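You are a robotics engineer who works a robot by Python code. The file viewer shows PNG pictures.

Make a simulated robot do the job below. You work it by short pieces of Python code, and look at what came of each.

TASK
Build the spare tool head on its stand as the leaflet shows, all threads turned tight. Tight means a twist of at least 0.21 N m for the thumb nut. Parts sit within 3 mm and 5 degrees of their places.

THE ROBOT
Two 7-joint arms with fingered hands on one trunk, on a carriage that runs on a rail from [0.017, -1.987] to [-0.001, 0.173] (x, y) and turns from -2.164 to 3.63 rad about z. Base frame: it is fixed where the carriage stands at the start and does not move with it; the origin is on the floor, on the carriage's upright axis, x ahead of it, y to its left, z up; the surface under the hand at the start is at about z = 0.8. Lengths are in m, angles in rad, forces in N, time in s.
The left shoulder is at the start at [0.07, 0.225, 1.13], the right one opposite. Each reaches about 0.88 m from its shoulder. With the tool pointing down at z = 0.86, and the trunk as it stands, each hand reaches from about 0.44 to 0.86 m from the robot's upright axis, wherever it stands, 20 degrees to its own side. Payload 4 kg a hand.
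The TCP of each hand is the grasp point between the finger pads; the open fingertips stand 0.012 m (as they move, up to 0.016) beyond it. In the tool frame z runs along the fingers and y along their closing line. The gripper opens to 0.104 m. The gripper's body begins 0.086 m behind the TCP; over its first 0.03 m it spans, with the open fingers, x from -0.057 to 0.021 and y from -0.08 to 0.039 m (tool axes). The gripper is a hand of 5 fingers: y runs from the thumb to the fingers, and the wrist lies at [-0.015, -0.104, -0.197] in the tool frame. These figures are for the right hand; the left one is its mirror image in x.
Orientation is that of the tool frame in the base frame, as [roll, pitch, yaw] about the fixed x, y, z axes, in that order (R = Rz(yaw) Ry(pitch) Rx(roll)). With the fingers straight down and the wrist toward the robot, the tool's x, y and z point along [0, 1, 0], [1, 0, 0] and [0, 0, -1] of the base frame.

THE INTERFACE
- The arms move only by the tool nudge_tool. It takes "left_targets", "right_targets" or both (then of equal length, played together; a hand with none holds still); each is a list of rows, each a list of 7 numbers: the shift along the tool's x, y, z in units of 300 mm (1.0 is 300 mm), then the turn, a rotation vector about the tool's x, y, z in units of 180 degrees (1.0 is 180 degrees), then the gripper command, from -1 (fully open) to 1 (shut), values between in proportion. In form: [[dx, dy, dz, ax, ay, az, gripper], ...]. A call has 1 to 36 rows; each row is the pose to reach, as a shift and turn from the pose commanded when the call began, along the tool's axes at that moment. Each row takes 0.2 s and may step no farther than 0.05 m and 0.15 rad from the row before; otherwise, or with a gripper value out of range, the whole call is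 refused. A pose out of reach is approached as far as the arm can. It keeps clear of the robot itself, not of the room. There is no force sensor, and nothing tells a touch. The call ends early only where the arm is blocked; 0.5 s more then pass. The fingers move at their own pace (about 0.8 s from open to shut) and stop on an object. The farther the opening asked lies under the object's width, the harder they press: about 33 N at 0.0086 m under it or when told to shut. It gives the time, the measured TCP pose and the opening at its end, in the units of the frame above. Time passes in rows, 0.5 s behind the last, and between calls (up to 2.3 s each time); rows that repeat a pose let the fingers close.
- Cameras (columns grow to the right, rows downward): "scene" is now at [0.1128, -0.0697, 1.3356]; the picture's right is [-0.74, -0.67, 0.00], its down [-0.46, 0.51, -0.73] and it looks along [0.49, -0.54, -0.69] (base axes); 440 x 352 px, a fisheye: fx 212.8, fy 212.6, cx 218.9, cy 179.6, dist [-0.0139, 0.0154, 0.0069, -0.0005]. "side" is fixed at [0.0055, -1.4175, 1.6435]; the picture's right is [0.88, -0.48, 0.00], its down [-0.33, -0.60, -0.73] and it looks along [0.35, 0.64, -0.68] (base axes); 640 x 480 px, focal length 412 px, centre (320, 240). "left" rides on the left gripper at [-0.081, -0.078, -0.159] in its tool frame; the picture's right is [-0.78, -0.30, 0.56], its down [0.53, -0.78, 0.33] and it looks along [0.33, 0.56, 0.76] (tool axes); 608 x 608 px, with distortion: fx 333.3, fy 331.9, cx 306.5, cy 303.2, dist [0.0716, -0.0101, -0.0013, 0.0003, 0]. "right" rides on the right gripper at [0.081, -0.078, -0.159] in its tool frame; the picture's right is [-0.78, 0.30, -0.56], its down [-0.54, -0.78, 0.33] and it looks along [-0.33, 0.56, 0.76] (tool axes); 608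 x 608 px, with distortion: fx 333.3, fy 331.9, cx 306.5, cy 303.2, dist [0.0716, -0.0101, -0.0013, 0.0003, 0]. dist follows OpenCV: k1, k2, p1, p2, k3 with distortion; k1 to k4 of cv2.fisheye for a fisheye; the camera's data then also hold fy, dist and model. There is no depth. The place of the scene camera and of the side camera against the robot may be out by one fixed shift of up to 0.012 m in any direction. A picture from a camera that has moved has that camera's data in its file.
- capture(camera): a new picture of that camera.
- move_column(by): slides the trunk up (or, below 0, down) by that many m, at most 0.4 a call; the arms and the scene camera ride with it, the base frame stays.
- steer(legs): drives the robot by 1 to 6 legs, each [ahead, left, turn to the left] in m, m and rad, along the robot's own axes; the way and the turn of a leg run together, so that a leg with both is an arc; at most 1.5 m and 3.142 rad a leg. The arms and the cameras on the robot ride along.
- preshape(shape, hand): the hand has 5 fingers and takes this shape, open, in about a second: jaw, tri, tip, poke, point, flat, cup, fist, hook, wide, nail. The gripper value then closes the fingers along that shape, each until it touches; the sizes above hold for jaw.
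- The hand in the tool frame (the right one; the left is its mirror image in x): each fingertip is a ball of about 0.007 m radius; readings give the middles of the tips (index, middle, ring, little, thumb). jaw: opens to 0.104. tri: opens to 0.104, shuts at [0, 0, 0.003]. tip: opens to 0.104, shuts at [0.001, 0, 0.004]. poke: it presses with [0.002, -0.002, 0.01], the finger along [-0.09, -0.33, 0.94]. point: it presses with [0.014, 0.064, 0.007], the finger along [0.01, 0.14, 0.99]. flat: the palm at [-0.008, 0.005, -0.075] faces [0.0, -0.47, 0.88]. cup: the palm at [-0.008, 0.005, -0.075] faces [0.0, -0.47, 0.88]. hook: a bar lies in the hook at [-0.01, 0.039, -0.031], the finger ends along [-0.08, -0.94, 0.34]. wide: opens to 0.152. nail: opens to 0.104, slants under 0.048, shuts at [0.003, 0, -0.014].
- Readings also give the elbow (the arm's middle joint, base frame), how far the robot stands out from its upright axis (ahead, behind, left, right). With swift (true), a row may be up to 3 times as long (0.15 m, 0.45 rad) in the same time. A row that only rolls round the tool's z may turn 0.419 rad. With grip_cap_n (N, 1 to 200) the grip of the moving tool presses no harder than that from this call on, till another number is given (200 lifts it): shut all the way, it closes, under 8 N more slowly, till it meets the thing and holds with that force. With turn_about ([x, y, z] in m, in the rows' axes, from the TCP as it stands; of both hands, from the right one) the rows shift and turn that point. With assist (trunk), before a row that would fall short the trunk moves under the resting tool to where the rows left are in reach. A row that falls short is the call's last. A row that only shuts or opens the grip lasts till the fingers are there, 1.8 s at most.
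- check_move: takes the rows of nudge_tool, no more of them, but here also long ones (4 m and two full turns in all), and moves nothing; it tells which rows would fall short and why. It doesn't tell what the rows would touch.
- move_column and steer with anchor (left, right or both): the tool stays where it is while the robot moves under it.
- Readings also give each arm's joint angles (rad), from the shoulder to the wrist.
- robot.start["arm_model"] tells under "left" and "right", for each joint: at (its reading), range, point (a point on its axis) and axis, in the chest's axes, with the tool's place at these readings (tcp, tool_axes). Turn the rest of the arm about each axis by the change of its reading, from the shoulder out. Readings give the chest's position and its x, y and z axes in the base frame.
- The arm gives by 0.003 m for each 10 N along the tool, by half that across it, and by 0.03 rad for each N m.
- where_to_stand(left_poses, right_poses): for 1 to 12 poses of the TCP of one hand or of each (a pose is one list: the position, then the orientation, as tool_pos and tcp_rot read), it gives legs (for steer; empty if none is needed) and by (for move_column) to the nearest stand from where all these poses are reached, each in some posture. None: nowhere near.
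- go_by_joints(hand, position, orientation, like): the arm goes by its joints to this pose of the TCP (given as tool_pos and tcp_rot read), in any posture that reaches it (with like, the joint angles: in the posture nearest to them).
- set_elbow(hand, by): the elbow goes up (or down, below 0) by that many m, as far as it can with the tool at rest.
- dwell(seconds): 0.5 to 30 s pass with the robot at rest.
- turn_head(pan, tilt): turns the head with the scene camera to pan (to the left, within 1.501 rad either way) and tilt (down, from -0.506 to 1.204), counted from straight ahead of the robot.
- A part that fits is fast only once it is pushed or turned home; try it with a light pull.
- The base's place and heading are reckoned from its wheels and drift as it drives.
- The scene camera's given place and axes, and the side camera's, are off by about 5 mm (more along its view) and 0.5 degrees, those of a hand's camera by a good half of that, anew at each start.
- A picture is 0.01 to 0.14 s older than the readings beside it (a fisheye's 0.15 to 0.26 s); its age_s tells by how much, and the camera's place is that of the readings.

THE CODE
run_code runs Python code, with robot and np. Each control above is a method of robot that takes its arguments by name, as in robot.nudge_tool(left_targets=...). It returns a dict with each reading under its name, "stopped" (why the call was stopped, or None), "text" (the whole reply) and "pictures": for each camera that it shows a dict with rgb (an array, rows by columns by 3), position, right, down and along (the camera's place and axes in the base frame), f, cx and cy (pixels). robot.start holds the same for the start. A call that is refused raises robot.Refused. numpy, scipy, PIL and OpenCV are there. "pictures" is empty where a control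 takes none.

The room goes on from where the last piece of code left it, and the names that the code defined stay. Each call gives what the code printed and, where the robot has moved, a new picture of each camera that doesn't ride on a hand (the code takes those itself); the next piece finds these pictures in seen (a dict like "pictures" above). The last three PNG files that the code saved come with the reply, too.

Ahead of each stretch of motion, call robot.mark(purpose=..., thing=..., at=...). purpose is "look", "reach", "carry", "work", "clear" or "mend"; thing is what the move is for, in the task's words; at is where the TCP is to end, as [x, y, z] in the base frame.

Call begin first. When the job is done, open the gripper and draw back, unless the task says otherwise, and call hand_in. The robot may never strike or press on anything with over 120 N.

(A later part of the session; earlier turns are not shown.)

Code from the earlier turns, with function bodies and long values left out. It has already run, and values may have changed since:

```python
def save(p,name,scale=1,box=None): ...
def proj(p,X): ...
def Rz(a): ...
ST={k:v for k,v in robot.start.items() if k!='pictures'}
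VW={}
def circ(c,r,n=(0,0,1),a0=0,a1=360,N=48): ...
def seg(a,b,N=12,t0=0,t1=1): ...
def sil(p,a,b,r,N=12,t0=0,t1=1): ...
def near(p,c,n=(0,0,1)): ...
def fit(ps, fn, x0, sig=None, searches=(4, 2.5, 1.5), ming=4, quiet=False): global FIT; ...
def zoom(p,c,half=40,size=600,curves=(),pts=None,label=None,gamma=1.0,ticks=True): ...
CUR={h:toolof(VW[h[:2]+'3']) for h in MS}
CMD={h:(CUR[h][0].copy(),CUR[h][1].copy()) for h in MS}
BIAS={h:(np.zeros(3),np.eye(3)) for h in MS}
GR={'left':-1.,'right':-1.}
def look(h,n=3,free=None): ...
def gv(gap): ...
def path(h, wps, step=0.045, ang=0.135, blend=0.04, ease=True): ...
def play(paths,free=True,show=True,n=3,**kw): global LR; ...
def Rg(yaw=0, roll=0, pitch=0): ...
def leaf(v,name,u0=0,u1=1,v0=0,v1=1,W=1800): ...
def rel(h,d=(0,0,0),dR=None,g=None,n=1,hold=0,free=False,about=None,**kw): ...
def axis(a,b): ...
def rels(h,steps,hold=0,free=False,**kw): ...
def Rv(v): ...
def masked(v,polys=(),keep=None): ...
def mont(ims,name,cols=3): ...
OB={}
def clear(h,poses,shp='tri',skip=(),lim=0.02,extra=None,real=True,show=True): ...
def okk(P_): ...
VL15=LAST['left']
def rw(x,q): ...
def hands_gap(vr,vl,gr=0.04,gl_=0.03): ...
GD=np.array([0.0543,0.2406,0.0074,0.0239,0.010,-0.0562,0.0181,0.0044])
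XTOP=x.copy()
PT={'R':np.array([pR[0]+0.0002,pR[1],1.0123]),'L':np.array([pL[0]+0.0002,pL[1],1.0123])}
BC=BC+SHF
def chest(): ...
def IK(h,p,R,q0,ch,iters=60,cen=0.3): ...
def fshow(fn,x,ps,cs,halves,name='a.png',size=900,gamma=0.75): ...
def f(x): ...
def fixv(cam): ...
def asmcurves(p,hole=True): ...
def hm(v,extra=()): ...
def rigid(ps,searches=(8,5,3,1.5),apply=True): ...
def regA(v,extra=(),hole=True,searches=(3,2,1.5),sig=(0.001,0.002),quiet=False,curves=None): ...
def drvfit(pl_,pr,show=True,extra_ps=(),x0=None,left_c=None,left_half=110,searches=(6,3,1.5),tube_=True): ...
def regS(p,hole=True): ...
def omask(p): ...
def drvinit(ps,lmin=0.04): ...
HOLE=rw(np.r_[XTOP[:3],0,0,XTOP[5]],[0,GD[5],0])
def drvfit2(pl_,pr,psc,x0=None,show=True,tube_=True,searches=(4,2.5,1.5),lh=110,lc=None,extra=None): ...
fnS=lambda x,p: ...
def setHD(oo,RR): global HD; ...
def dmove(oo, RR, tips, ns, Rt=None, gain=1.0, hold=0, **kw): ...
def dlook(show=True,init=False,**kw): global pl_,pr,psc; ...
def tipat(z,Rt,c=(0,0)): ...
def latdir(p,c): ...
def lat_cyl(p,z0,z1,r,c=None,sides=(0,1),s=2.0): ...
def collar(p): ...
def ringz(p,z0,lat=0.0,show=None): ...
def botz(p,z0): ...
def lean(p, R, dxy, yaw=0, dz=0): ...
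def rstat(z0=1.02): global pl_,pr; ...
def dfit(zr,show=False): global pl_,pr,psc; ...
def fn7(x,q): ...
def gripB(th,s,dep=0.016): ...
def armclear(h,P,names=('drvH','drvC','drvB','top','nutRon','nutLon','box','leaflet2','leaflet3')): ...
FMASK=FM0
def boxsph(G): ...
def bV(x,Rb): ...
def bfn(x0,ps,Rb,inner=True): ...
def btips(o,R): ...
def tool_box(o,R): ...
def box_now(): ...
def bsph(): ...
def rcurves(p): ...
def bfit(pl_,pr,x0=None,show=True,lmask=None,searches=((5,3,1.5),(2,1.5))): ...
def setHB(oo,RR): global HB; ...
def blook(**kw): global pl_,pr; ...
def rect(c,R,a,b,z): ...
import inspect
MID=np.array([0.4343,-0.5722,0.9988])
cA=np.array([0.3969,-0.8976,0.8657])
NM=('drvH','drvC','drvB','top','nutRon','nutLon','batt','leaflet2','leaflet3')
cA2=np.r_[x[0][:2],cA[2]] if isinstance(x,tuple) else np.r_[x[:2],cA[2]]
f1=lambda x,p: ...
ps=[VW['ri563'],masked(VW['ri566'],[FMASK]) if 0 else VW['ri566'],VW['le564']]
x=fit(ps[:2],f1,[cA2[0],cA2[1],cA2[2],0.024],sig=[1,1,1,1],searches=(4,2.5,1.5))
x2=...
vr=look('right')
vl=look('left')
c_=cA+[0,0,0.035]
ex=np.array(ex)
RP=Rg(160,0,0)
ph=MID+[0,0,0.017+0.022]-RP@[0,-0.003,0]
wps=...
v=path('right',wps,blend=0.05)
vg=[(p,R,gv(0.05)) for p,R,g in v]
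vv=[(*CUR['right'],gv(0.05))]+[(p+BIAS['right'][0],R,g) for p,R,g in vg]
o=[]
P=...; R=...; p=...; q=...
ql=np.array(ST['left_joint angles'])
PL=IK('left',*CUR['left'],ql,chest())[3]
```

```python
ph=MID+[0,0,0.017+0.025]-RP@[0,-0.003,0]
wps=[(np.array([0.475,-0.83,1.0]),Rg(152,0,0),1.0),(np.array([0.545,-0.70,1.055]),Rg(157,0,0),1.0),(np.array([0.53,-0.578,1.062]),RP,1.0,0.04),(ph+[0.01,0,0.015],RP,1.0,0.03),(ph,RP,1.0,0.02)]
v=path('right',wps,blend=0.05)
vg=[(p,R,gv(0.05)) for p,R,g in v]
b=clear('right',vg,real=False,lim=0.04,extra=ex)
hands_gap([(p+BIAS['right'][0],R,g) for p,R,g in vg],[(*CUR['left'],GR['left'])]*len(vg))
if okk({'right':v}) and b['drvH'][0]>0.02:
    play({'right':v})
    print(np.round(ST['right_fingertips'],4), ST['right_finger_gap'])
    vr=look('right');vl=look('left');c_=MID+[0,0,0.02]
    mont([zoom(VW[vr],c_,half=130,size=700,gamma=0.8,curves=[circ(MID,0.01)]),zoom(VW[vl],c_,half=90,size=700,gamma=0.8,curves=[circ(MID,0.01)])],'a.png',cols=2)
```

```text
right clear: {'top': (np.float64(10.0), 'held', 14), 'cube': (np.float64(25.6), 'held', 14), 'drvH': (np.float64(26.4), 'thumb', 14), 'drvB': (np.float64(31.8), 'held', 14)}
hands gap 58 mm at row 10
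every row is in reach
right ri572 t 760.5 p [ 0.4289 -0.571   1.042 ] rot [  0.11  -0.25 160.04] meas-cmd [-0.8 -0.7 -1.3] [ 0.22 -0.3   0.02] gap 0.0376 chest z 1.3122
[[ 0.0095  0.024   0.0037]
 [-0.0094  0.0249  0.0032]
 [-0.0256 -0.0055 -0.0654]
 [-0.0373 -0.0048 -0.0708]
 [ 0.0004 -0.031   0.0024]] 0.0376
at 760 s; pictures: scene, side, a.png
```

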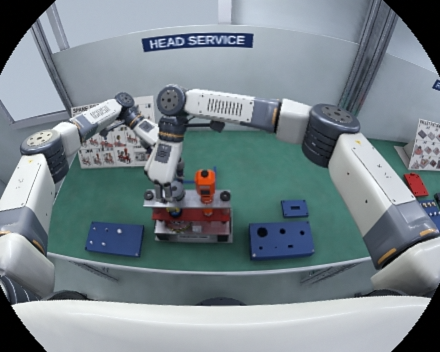

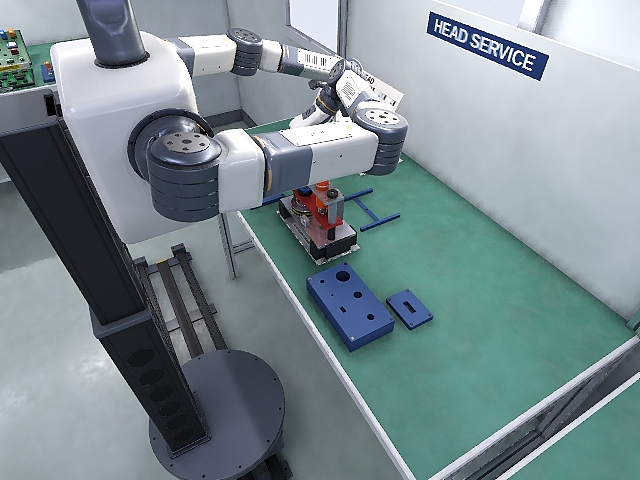

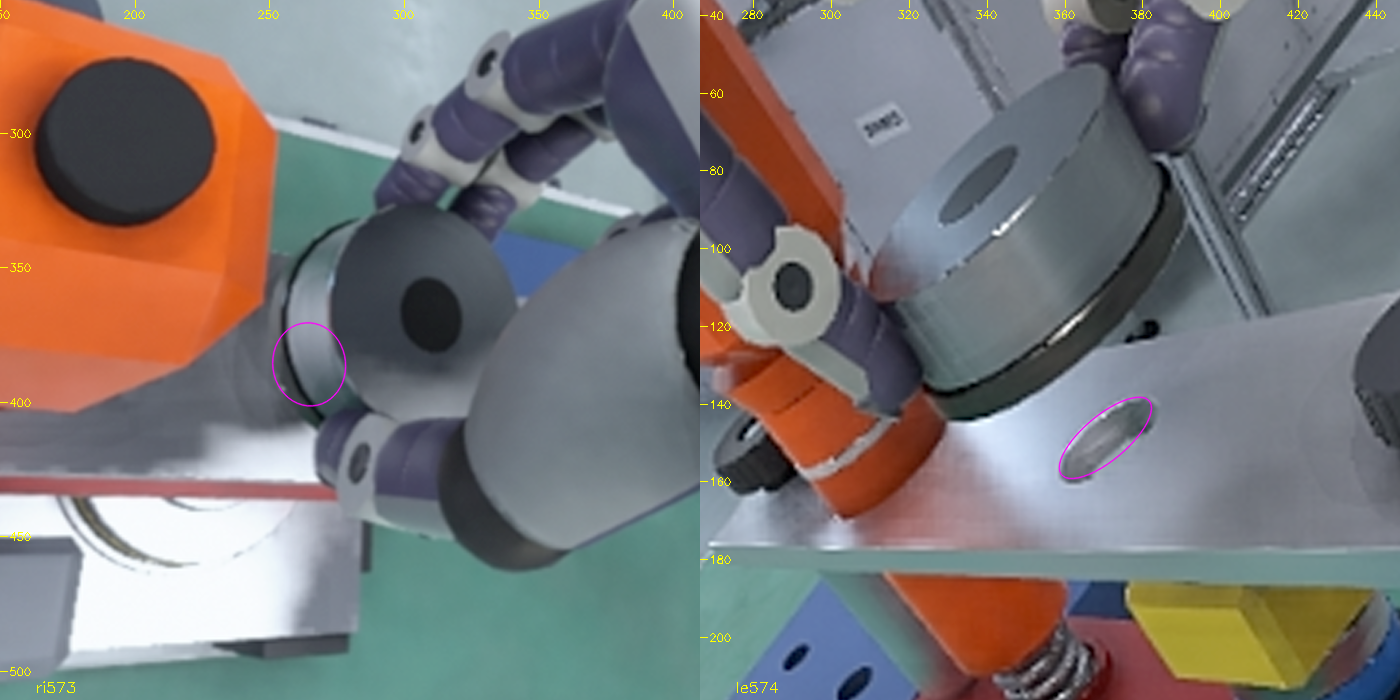

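```python
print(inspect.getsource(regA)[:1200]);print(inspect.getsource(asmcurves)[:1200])
save(VW[vr],'r.png');save(VW[vl],'l.png')
```

```text
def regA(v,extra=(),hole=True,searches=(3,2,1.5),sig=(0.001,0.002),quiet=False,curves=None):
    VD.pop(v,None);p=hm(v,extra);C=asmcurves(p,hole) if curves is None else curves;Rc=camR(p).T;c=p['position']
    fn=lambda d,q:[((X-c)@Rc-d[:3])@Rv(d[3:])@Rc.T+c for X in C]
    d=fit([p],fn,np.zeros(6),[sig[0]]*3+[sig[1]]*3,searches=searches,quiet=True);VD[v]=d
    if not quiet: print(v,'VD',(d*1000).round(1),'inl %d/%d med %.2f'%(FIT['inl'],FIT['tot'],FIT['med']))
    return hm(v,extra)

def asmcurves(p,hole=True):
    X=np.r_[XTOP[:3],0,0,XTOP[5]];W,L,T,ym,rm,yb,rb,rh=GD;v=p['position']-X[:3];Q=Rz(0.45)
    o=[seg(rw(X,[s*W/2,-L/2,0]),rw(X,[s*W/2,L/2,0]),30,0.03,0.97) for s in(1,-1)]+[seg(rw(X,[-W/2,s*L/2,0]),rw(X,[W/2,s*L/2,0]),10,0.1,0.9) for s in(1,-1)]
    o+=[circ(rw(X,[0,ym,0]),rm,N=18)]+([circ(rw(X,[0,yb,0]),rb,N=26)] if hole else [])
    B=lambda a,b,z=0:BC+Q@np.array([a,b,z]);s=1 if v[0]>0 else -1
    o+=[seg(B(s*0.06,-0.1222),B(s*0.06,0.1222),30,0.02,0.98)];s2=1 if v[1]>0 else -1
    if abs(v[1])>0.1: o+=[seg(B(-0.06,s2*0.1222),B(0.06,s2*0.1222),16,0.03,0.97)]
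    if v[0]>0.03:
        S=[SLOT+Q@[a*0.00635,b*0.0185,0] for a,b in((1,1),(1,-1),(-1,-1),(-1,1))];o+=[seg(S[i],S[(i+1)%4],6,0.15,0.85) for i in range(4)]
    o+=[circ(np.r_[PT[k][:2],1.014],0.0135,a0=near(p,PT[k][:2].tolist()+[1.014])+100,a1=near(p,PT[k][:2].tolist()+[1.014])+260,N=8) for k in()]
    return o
at 760 s; pictures: r.png, l.png
```

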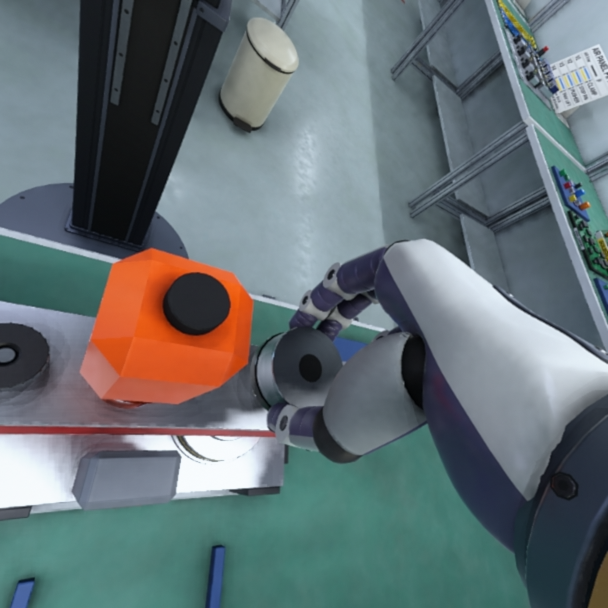

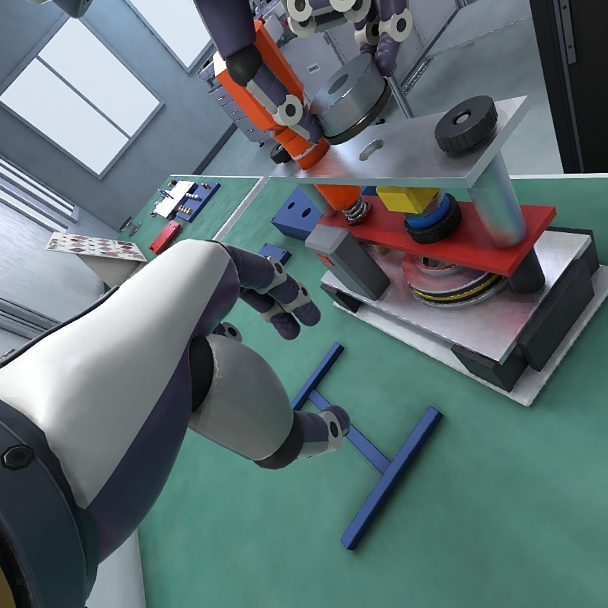

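```python
X_=np.r_[XTOP[:3],0,0,XTOP[5]];W_,L_,T_,ym_,rm_,yb_,rb_,rh_=GD;Q_=Rz(0.45);B_=lambda a,b,z=0:BC+Q_@np.array([a,b,z])
print(GD,rw(X_,[0,ym_,0]))
def lcur(hole=True):
    o=[seg(rw(X_,[W_/2,-L_/2,0]),rw(X_,[W_/2,L_/2,0]),30,0.05,0.97),seg(rw(X_,[-W_/2,-L_/2,0]),rw(X_,[-W_/2,L_/2,0]),10,0.62,0.75),seg(rw(X_,[-W_/2,-L_/2,0]),rw(X_,[-W_/2,L_/2,0]),4,0.92,0.98),seg(rw(X_,[-W_/2,L_/2,0]),rw(X_,[W_/2,L_/2,0]),14,0.1,0.9)]
    if hole:o+=[circ(rw(X_,[0,ym_,0]),rm_,N=30)]
    o+=[seg(B_(0.06,-0.1222),B_(0.06,0.1222),30,0.02,0.98),seg(B_(-0.06,0.1222),B_(0.06,0.1222),16,0.03,0.97)]
    return o
def rcur():
    o=[seg(rw(X_,[W_/2,-L_/2,0]),rw(X_,[W_/2,L_/2,0]),30,0.05,0.58),seg(rw(X_,[-W_/2,-L_/2,0]),rw(X_,[-W_/2,L_/2,0]),10,0.04,0.18)]
    o+=[seg(B_(0.06,-0.1222),B_(0.06,0.1222),20,0.5,0.95),seg(B_(0.06,-0.1222),B_(0.06,0.1222),8,0.02,0.2),seg(B_(0.02,0.1222),B_(0.06,0.1222),12,0.03,0.97),circ(np.r_[PT['R'][:2],1.014],0.0138,N=24,a0=90,a1=230)]
    return o
pl=regA(vl,curves=lcur());pr=regA(vr,curves=rcur())
def fa(x,p):
    c=x[:3];n=axis(x[3],x[4]);a=near(p,c,n)
    if p['position'][1]>-0.55:
        return [circ(c,x[5],n,a0=a-60,a1=a+290,N=40),circ(c-n*x[6],x[7],n,a0=a-60,a1=a+80,N=24)]+sil(p,c,c-n*0.015,x[5],6,0.1,0.9)+[circ(c+n*x[9],x[8],n,N=20)]
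    return [circ(c,x[5],n,a0=a-150,a1=a+70,N=36),circ(c+n*x[9],x[8],n,N=24)]
x0=np.r_[CUR['right'][0]+CUR['right'][1]@[0,-0.003,-0.006],0,0,0.024,0.022,0.025,0.0075,0.0005]
mont([zoom(p,c_,half=h_,size=700,gamma=0.8,curves=fa(x0,p)+cu) for p,h_,cu in ((pr,170,rcur()),(pl,100,lcur()))],'a.png',cols=2)
```

```text
[ 0.0543  0.2406  0.0074  0.0239  0.01   -0.0562  0.0181  0.0044] [ 0.4343 -0.5722  0.9988]
le574 VD [-1.3 -0.9 -0.2 -0.8  1.5 -3.6] inl 116/134 med 0.22
ri573 VD [-0.  -1.1 -0.2  1.2  1.  -2.8] inl 76/104 med 0.26
at 760 s; pictures: a.png
```

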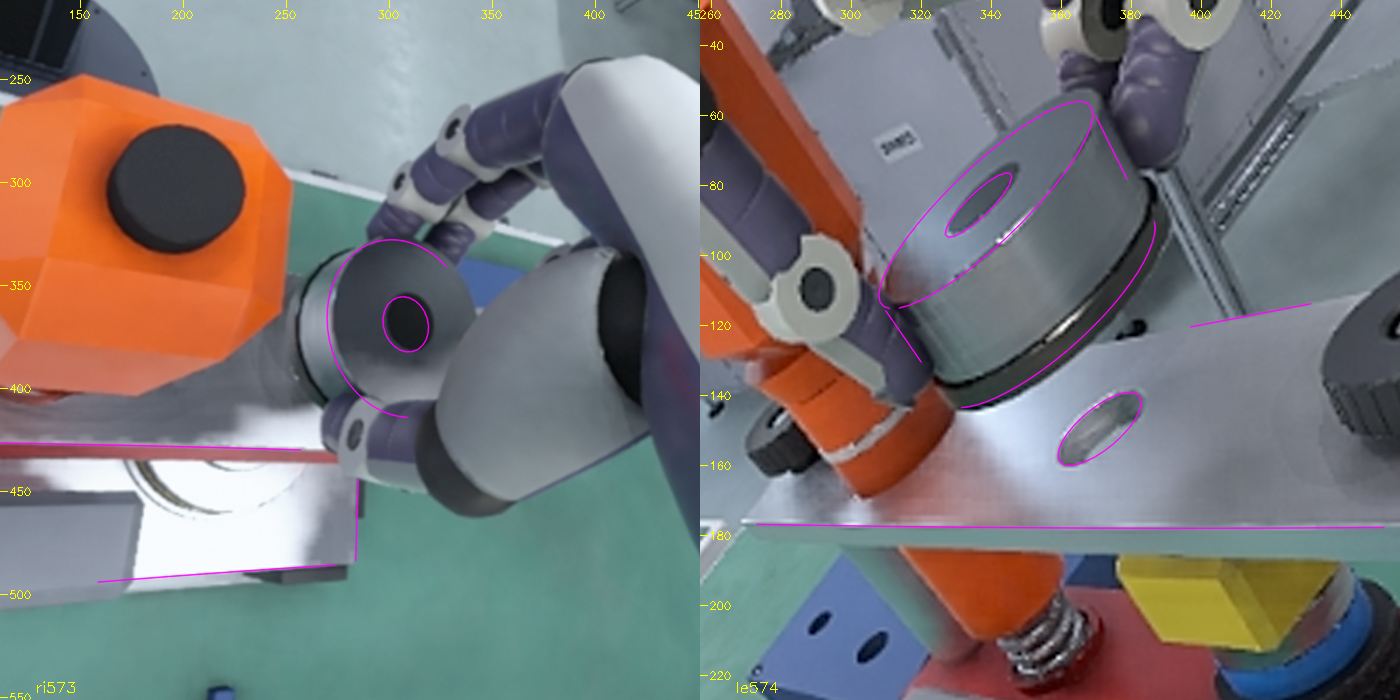

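```python
x=fit([pr,pl],fa,x0,sig=[1,1,1,1,1,0.002,0.003,0.002,0.002,0.001],searches=(4,3,2,1.5))
print(np.round(x*1000,2), axis(x[3],x[4]).round(3))
n=axis(x[3],x[4]);bot=x[:3]-n*x[6];print('bottom',bot,(bot-MID)*1000)
print('in tool',CUR['right'][1].T@(x[:3]-CUR['right'][0]),CUR['right'][1].T@n)
mont([zoom(p,c2,half=h_,size=700,gamma=0.8,curves=fa(x,p)+[circ(bot-n*0.005,0.0095,n)]) for p,h_,c2 in ((pr,70,x[:3]-n*0.008),(pl,60,x[:3]-n*0.018))],'a.png',cols=2)
```

```text
fit [ 0.4309 -0.5708  1.0488  0.0231 -0.0038  0.024   0.0239  0.0257  0.0079  0.0001] sd [0.09 0.1  0.1  5.88 5.22 0.1  0.31 0.43 0.09 0.15] inl 121/156 med 0.15
[ 430.86 -570.78 1048.83   23.13   -3.8    23.95   23.88   25.68    7.86    0.05] [ 0.023 -0.004  1.   ]
bottom [ 0.4303 -0.5707  1.025 ] [-3.9958  1.5125 26.1628]
in tool [-0.0009 -0.0017 -0.0068] [-0.0025 -0.0186 -0.9998]
at 760 s; pictures: a.png
```

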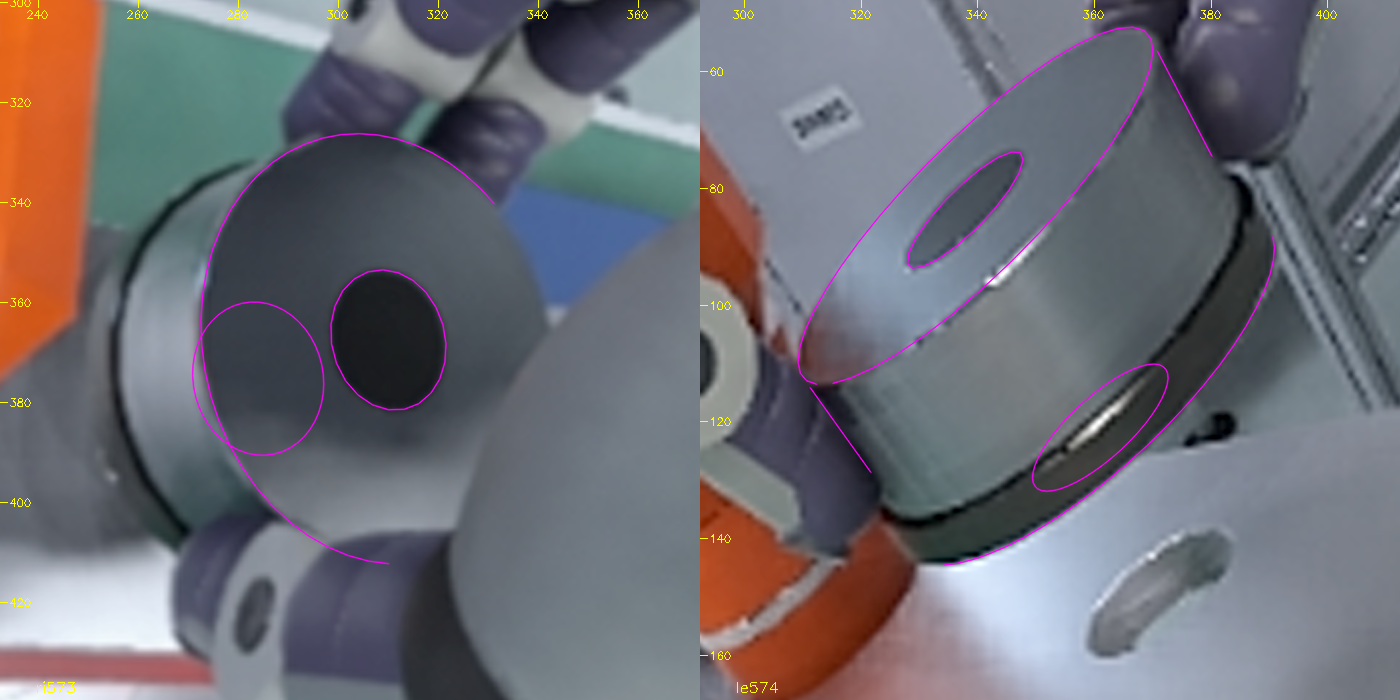

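```python
def upr(n,gain=1.0): 
    w=np.cross(n,[0,0,1.0]);return Rv(w*gain)
d=np.r_[(MID-bot)[:2],-0.016]
rel('right',d=d,dR=upr(n),about=bot,n=3,free=True)
def ameas(show=True,x_=None):
    global x,n,bot,vr,vl,pl,pr
    vr=look('right');vl=look('left')
    pl=regA(vl,curves=lcur(HOLE));pr=regA(vr,curves=rcur())
    x0=np.r_[CUR['right'][0]+CUR['right'][1]@AT,0,0,0.024,0.0239,0.0257,0.0079,0.0] if x_ is None else x_
    x=fit([pr,pl],fa,x0,sig=[1,1,1,1,1,0,0,0,0,0],searches=(4,3,2,1.5))
    n=axis(x[3],x[4]);bot=x[:3]-n*x[6];print('bottom-MID',((bot-MID)*1000).round(2),'n',n.round(3),'in tool',(CUR['right'][1].T@(x[:3]-CUR['right'][0])).round(4))
    if show: mont([zoom(p,c2,half=h_,size=700,gamma=0.8,curves=fa(x,p)+[circ(MID,0.01)]) for p,h_,c2 in ((pr,70,x[:3]-n*0.008),(pl,60,x[:3]-n*0.018))],'a.png',cols=2)
AT=np.array([-0.0009,-0.0017,-0.0068]);HOLE=True
ameas()
```

```text
right ri575 t 761.4 p [ 0.4321 -0.5736  1.0258] rot [ -0.2    0.87 159.99] meas-cmd [-1.2 -1.8 -1.6] [ 0.35 -0.14 -0.03] gap 0.0376 chest z 1.3122
le577 VD [-0.7 -1.1 -0.1 -0.9  0.7 -2.6] inl 100/134 med 0.23
ri576 VD [ 0.3 -0.3  0.6  1.3 -0.6 -2.6] inl 70/104 med 0.22
fit [ 0.4342 -0.5729  1.0322  0.0071 -0.0044  0.024   0.0239  0.0257  0.0079  0.    ] sd [0.1  0.1  0.08 6.14 5.57 0.   0.   0.   0.   0.  ] inl 111/156 med 0.22
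bottom-MID [-0.22 -0.57  9.54] n [ 0.007 -0.004  1.   ] in tool [-0.0014 -0.0019 -0.0064]
at 761 s; pictures: scene, side, a.png
```

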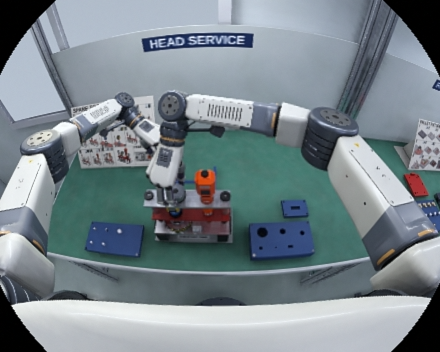

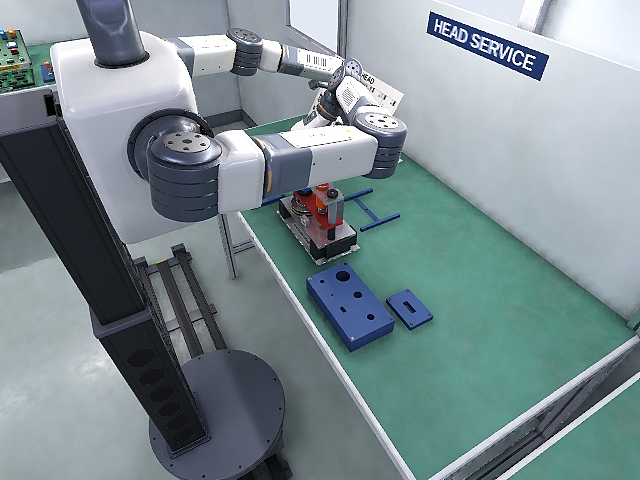

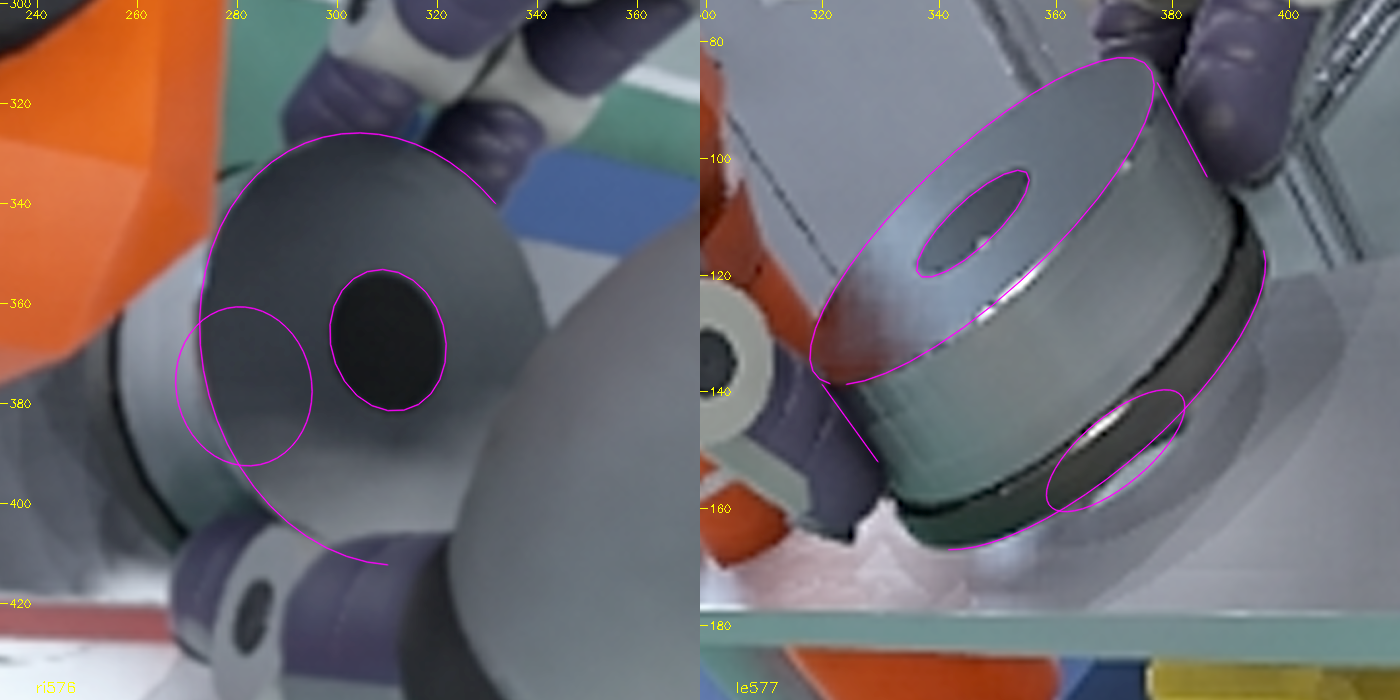

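```python
PL0=hm('le574');print(PL0.keys())
def lfix(v):
    p=dict(hm(v))
    for k in ('position','right','down','along'): p[k]=PL0[k]
    return p
pl=lfix(vl)
# image shift between both left pictures on static parts
import cv2
a=cv2.cvtColor(VW['le574']['rgb'],cv2.COLOR_RGB2GRAY).astype(np.float32);b=cv2.cvtColor(VW[vl]['rgb'],cv2.COLOR_RGB2GRAY).astype(np.float32)
print(cv2.phaseCorrelate(a[180:320,300:560],b[180:320,300:560]))
x=fit([pr,pl],fa,x,sig=[1,1,1,1,1,0,0,0,0,0],searches=(3,2,1.5))
n=axis(x[3],x[4]);bot=x[:3]-n*x[6];print('bottom-MID',((bot-MID)*1000).round(2),'n',n.round(3))
mont([zoom(p,c2,half=h_,size=700,gamma=0.8,curves=fa(x,p)+[circ(MID,0.01)]+cu) for p,h_,c2,cu in ((pr,200,x[:3]-n*0.008+[0,-0.04,0],rcur()),(pl,60,x[:3]-n*0.018,[]))],'a.png',cols=2)
```

```text
dict_keys(['position', 'right', 'down', 'along', 'f', 'cx', 'cy', 'fy', 'dist', 'model', 'age_s', 'rgb', 'cam', 'station', 'name', 'tips', 'gap', 'shape', 'mask'])
((-0.06820839541586565, 0.25274742648473136), 0.9949878261413103)
fit [ 0.4345 -0.5731  1.0323  0.0066 -0.0016  0.024   0.0239  0.0257  0.0079  0.    ] sd [0.09 0.09 0.07 6.35 5.6  0.   0.   0.   0.   0.  ] inl 118/156 med 0.21
bottom-MID [ 0.05 -0.82  9.59] n [ 0.007 -0.002  1.   ]
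at 761 s; pictures: a.png
```

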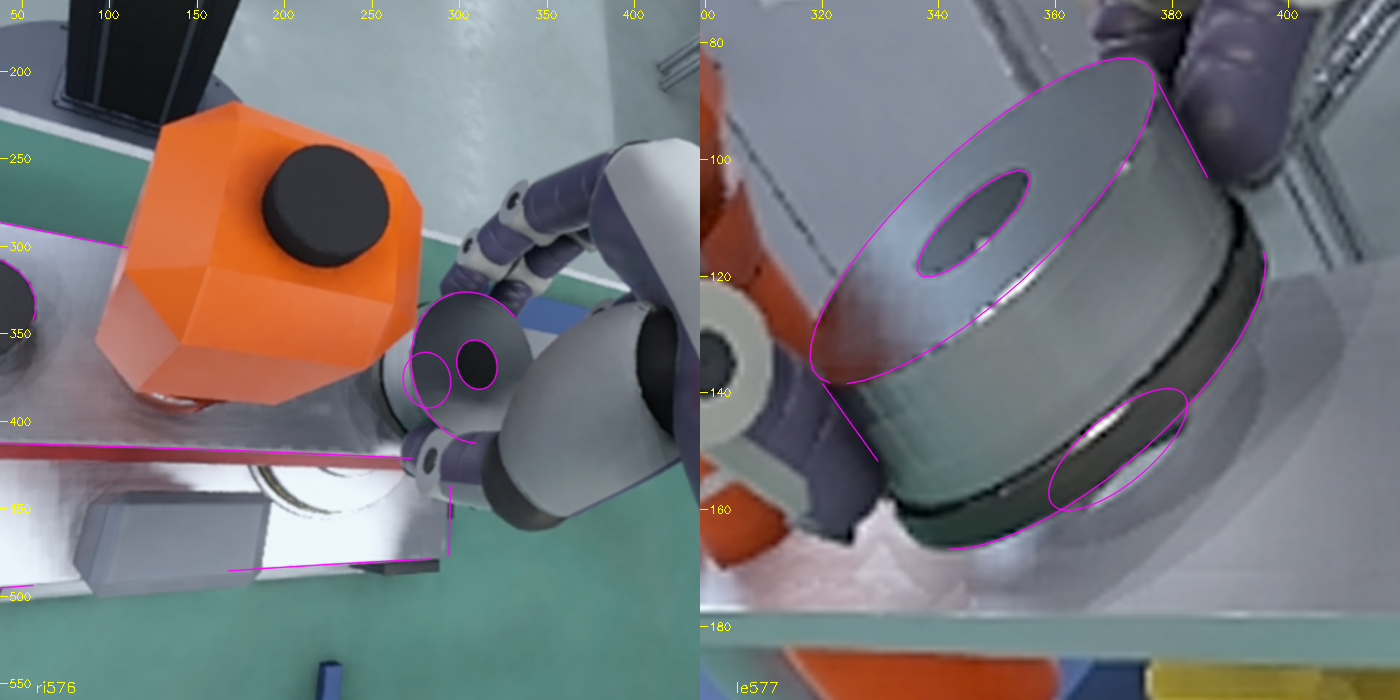

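```python
h1=fit([PL0],lambda x,p:[circ(np.r_[x[:2],MID[2]],x[2],N=48)],[MID[0],MID[1],0.01],sig=[1,1,1],searches=(2.5,1.5))
print((h1-np.r_[MID[:2],0.01])*1000)
cu=[circ(MID,0.01),circ(np.r_[h1[:2],MID[2]],h1[2])]
mont([zoom(PL0,MID,half=18,size=600,curves=cu[:1]),zoom(PL0,MID,half=18,size=600,curves=cu[1:]),zoom(PL0,MID,half=18,size=600),zoom(pl,MID,half=18,size=600,curves=cu[1:])],'a.png',cols=2)
print(PL0['position'],pr['position'])
```

```text
fit [ 0.4344 -0.5717  0.0103] sd [0.17 0.24 0.12] inl 40/48 med 0.10
[0.1022 0.4959 0.2856]
[ 0.5751 -0.3551  1.1201] [ 0.475  -0.6777  1.1864]
at 761 s; pictures: a.png
```

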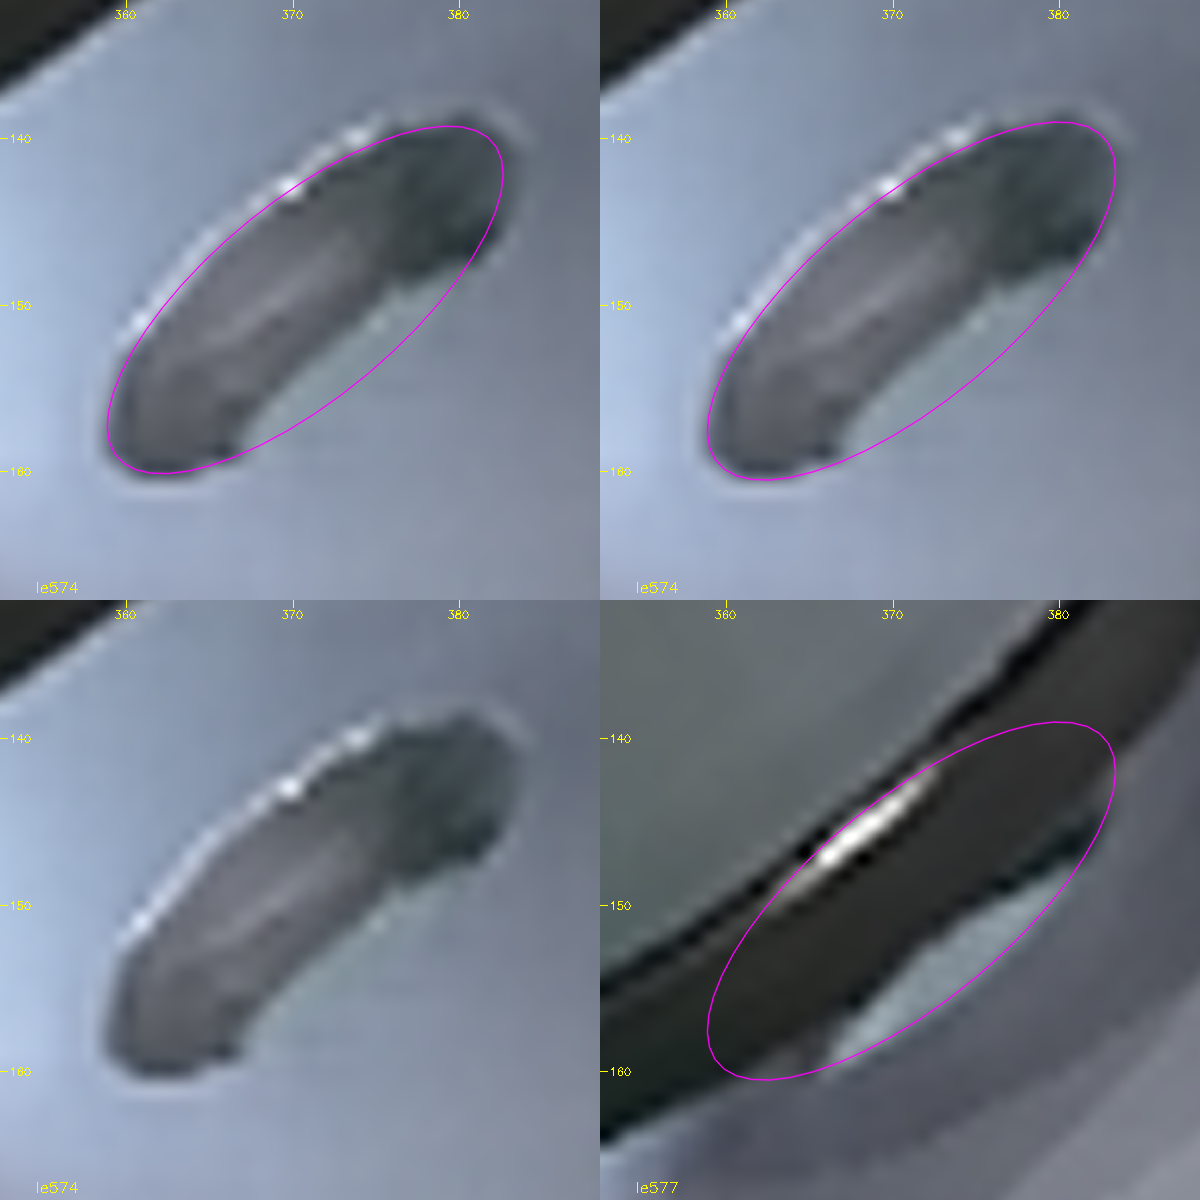

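```python
p,R=CMD['right'];d=np.array([0.0,0.0008,0])
play({'right':[(p+d+[0,0,-0.002],R,1.0),(p+d+[0,0,-0.0045],R,1.0),(p+d+[0,0,-0.007],R,1.0)]},free=False)
def ameas(show=True):
    global x,n,bot,vr,vl,pl,pr
    vr=look('right');vl=look('left')
    pl=lfix(vl);pr=regA(vr,curves=rcur())
    a=cv2.cvtColor(VW['le574']['rgb'],cv2.COLOR_RGB2GRAY).astype(np.float32);b=cv2.cvtColor(VW[vl]['rgb'],cv2.COLOR_RGB2GRAY).astype(np.float32)
    print('asm shift px',np.round(cv2.phaseCorrelate(a[180:320,300:560],b[180:320,300:560])[0],2),'top',np.round(cv2.phaseCorrelate(a[90:200,420:540],b[90:200,420:540])[0],2))
    x0=np.r_[CUR['right'][0]+CUR['right'][1]@AT,0,0,0.024,0.0239,0.0257,0.0079,0.0]
    x=fit([pr,pl],fa,x0,sig=[1,1,1,1,1,0,0,0,0,0],searches=(4,3,2,1.5))
    n=axis(x[3],x[4]);bot=x[:3]-n*x[6];print('bottom-MID',((bot-MID)*1000).round(2),'n',n.round(3),'in tool',(CUR['right'][1].T@(x[:3]-CUR['right'][0])).round(4))
    print('tips',np.round(ST['right_fingertips'],4)[[0,1,4]].tolist())
    if show: mont([zoom(p,c2,half=h_,size=700,gamma=0.8,curves=fa(x,p)) for p,h_,c2 in ((pr,70,x[:3]-n*0.008),(pl,60,x[:3]-n*0.018))],'a.png',cols=2)
ameas()
```

```text
right ri578 t 762.3 p [ 0.4327 -0.5724  1.0199] rot [  0.09   1.39 160.2 ] meas-cmd [-0.6 -1.4 -0.5] [-0.11 -0.53  0.19] gap 0.0377 chest z 1.3114
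ri579 VD [ 0.6 -1.   0.7  0.2  1.1 -2.9] inl 75/104 med 0.15
asm shift px [-0.01  0.48] top [-0.3   0.95]
fit [ 0.4347 -0.5711  1.0257  0.0042  0.0328  0.024   0.0239  0.0257  0.0079  0.    ] sd [0.11 0.11 0.09 6.93 6.59 0.   0.   0.   0.   0.  ] inl 104/156 med 0.27
bottom-MID [0.28 0.36 2.98] n [0.004 0.033 0.999] in tool [-0.0019 -0.0016 -0.0058]
tips [[0.0095, 0.024, 0.0037], [-0.0094, 0.0249, 0.0032], [0.0004, -0.031, 0.0024]]
at 762 s; pictures: scene, side, a.png
```

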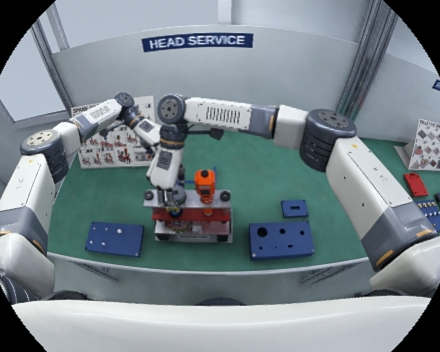

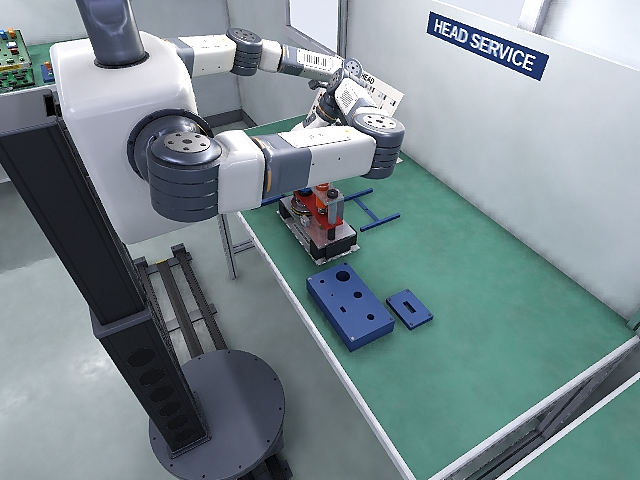

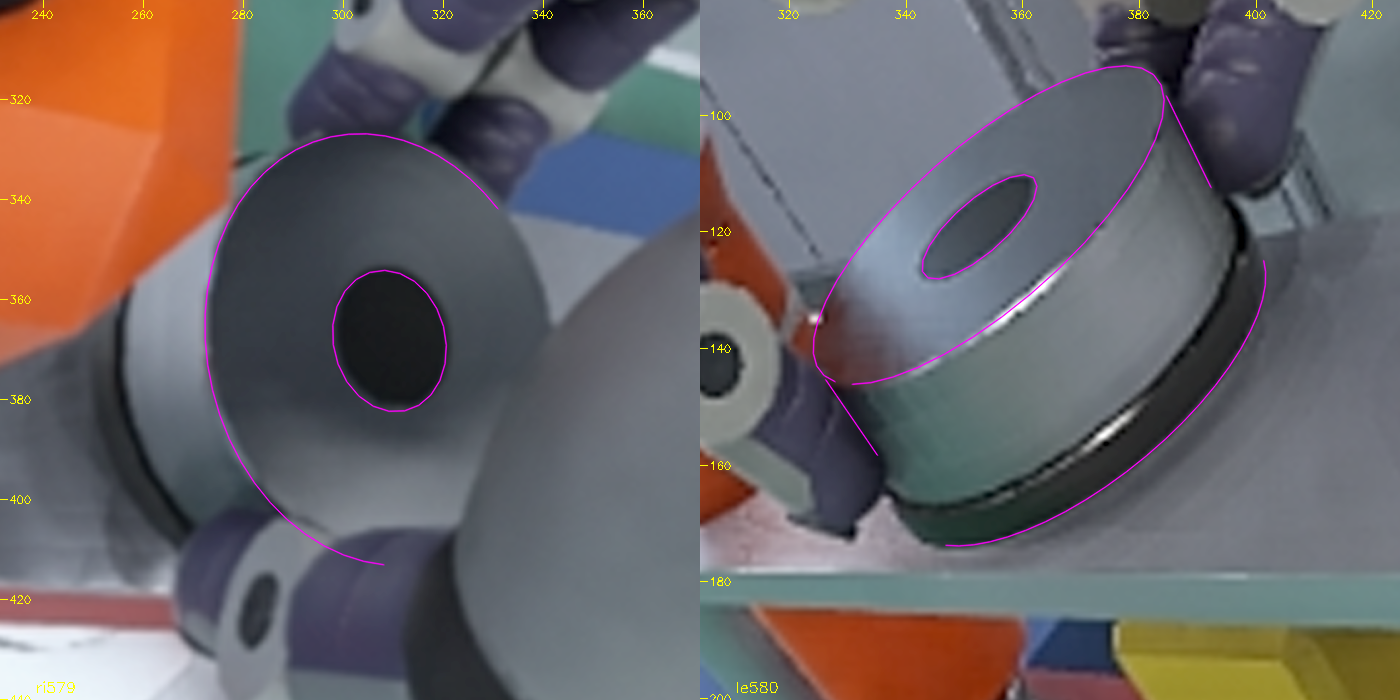

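```python
def lfix(v):
    # register on static image content against le574 by feature flow
    g0=cv2.cvtColor(VW['le574']['rgb'],cv2.COLOR_RGB2GRAY);g1=cv2.cvtColor(VW[v]['rgb'],cv2.COLOR_RGB2GRAY)
    return regA(v,curves=lcur(False))
for v_ in ('le574','le577',vl):
    p_=regA(v_,curves=lcur(False));print(v_,p_['position'].round(4),proj(p_,MID).round(2),proj(p_,np.r_[PT['L'][:2],1.014]).round(2))
pl=regA(vl,curves=lcur(False))
x=fit([pr,pl],fa,x,sig=[1,1,1,1,1,0,0,0,0,0],searches=(3,2,1.5))
n=axis(x[3],x[4]);bot=x[:3]-n*x[6];print('bottom-MID',((bot-MID)*1000).round(2),'n',n.round(3))
a=VW['ri576']['rgb'];b=VW[vr]['rgb']
mont([zoom(VW['ri576'],(300,370),half=60,size=600,gamma=0.7),zoom(VW[vr],(300,370),half=60,size=600,gamma=0.7),zoom(VW['le577'],(360,130),half=60,size=600,gamma=0.7),zoom(VW[vl],(360,130),half=60,size=600,gamma=0.7)],'a.png',cols=2)
```

```text
le574 VD [-1.2 -1.1 -0.  -1.2  1.6 -3.3] inl 93/104 med 0.19
le574 [ 0.5749 -0.3552  1.1201] [370.29 149.68] [461.71 116.14]
le577 VD [-1.  -1.1 -0.1 -1.2  1.4 -3. ] inl 93/104 med 0.20
le577 [ 0.5745 -0.3553  1.1202] [370.14 150.14] [461.49 116.78]
le580 VD [-0.4 -0.6 -0.   0.7 -0.2 -2.2] inl 81/104 med 0.23
le580 [ 0.5743 -0.3549  1.1197] [369.59 150.37] [460.51 116.75]
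le580 VD [-0.4 -0.6 -0.   0.7 -0.2 -2.2] inl 81/104 med 0.23
fit [ 0.4341 -0.5707  1.0256  0.0036  0.0292  0.024   0.0239  0.0257  0.0079  0.    ] sd [0.09 0.09 0.08 6.26 6.03 0.   0.   0.   0.   0.  ] inl 121/156 med 0.17
bottom-MID [-0.24  0.84  2.92] n [0.004 0.029 1.   ]
at 762 s; pictures: a.png
```

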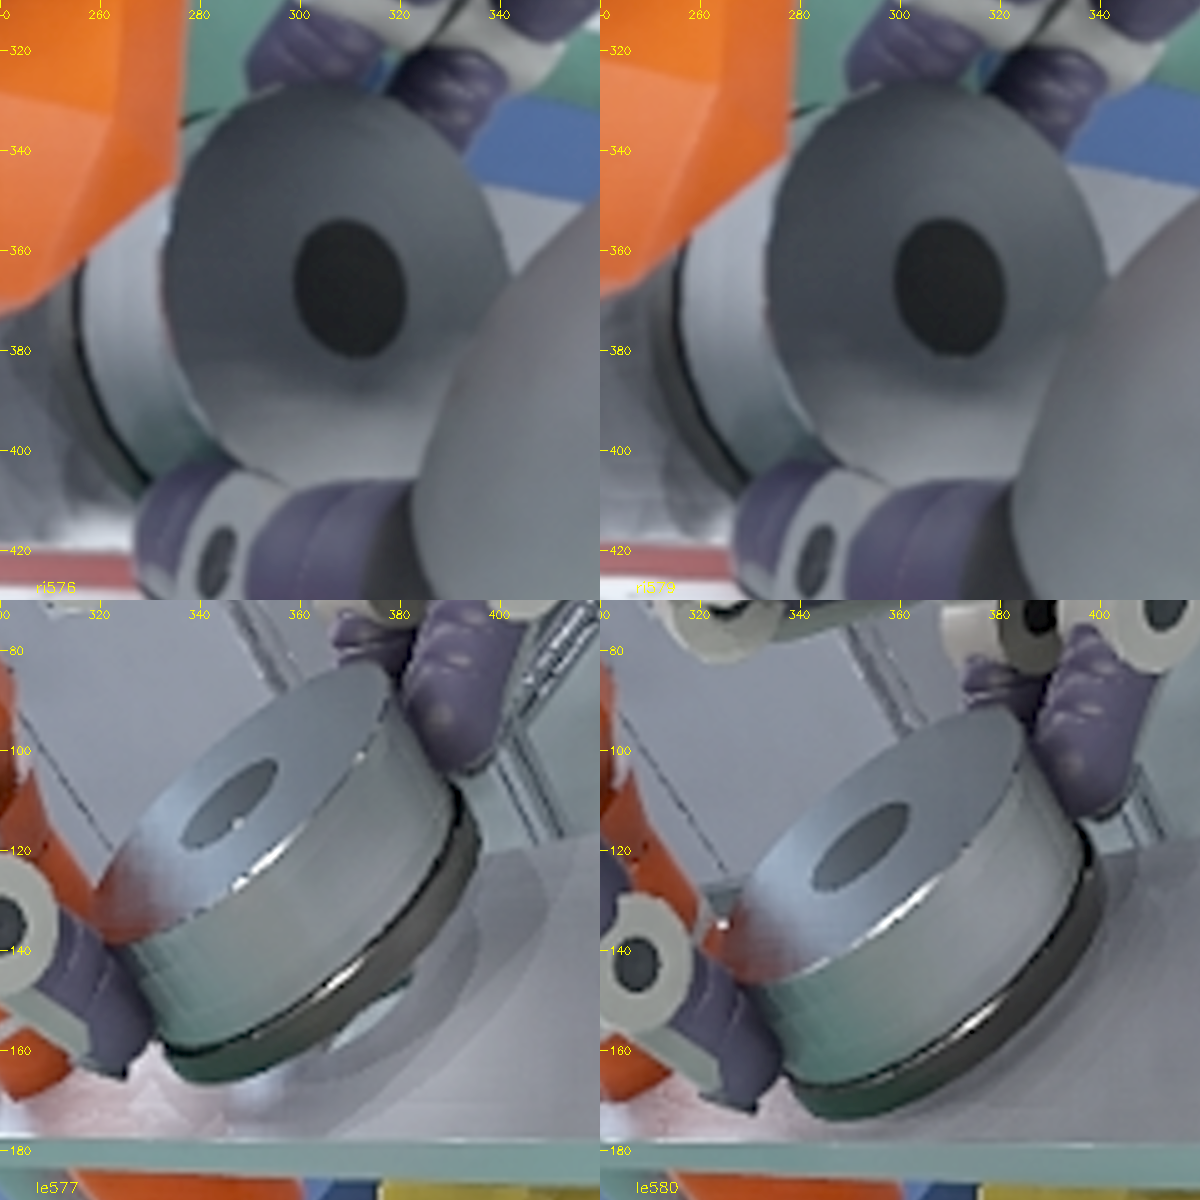

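```python
leaf(VL15,'a.png',W=1600)
```

```text
at 762 s; pictures: a.png
```

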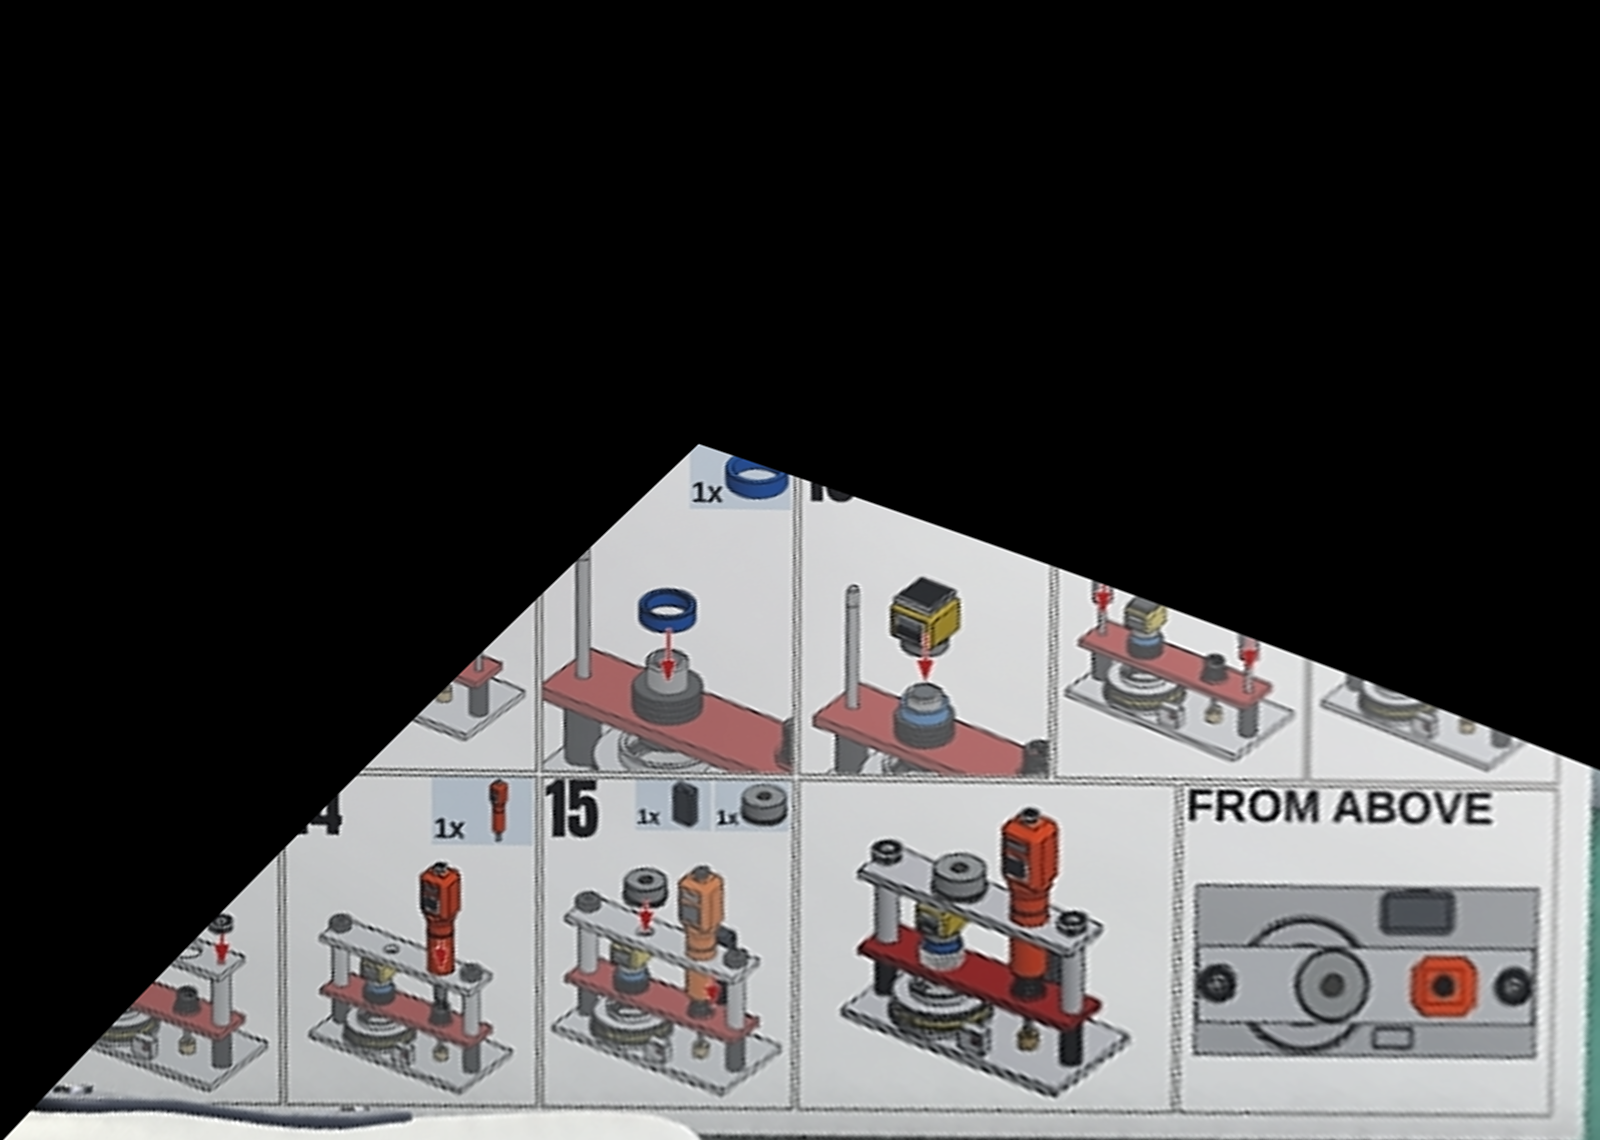

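```python
robot.mark(purpose="work",thing="adaptor",at=[0.433,-0.573,1.016])
p,R=CMD['right'];d=np.array([0.0001,-0.0007,0])
play({'right':[(p+d+[0,0,-0.0012],R,1.0),(p+d+[0,0,-0.0035],R,1.0)]},free=False)
ameas()
```

```text
right ri581 t 762.8 p [ 0.4327 -0.573   1.0181] rot [ -0.02   1.32 160.14] meas-cmd [-0.7 -1.3  1.3] [ 0.02 -0.5   0.13] gap 0.0377 chest z 1.3115
le583 VD [-0.4 -0.6 -0.4  0.4  2.1 -2.9] inl 95/104 med 0.21
ri582 VD [ 0.6 -1.   1.  -0.3  0.9 -3.9] inl 65/104 med 0.23
asm shift px [-0.07  0.74] top [-0.21  1.35]
fit [ 0.4343 -0.5715  1.0243 -0.0022  0.0097  0.024   0.0239  0.0257  0.0079  0.    ] sd [0.1  0.09 0.08 6.23 5.81 0.   0.   0.   0.   0.  ] inl 117/156 med 0.17
bottom-MID [0.09 0.49 1.59] n [-0.002  0.01   1.   ] in tool [-0.002  -0.0012 -0.0061]
tips [[0.0095, 0.024, 0.0037], [-0.0094, 0.0249, 0.0032], [0.0004, -0.031, 0.0024]]
at 763 s; pictures: scene, side, a.png
```

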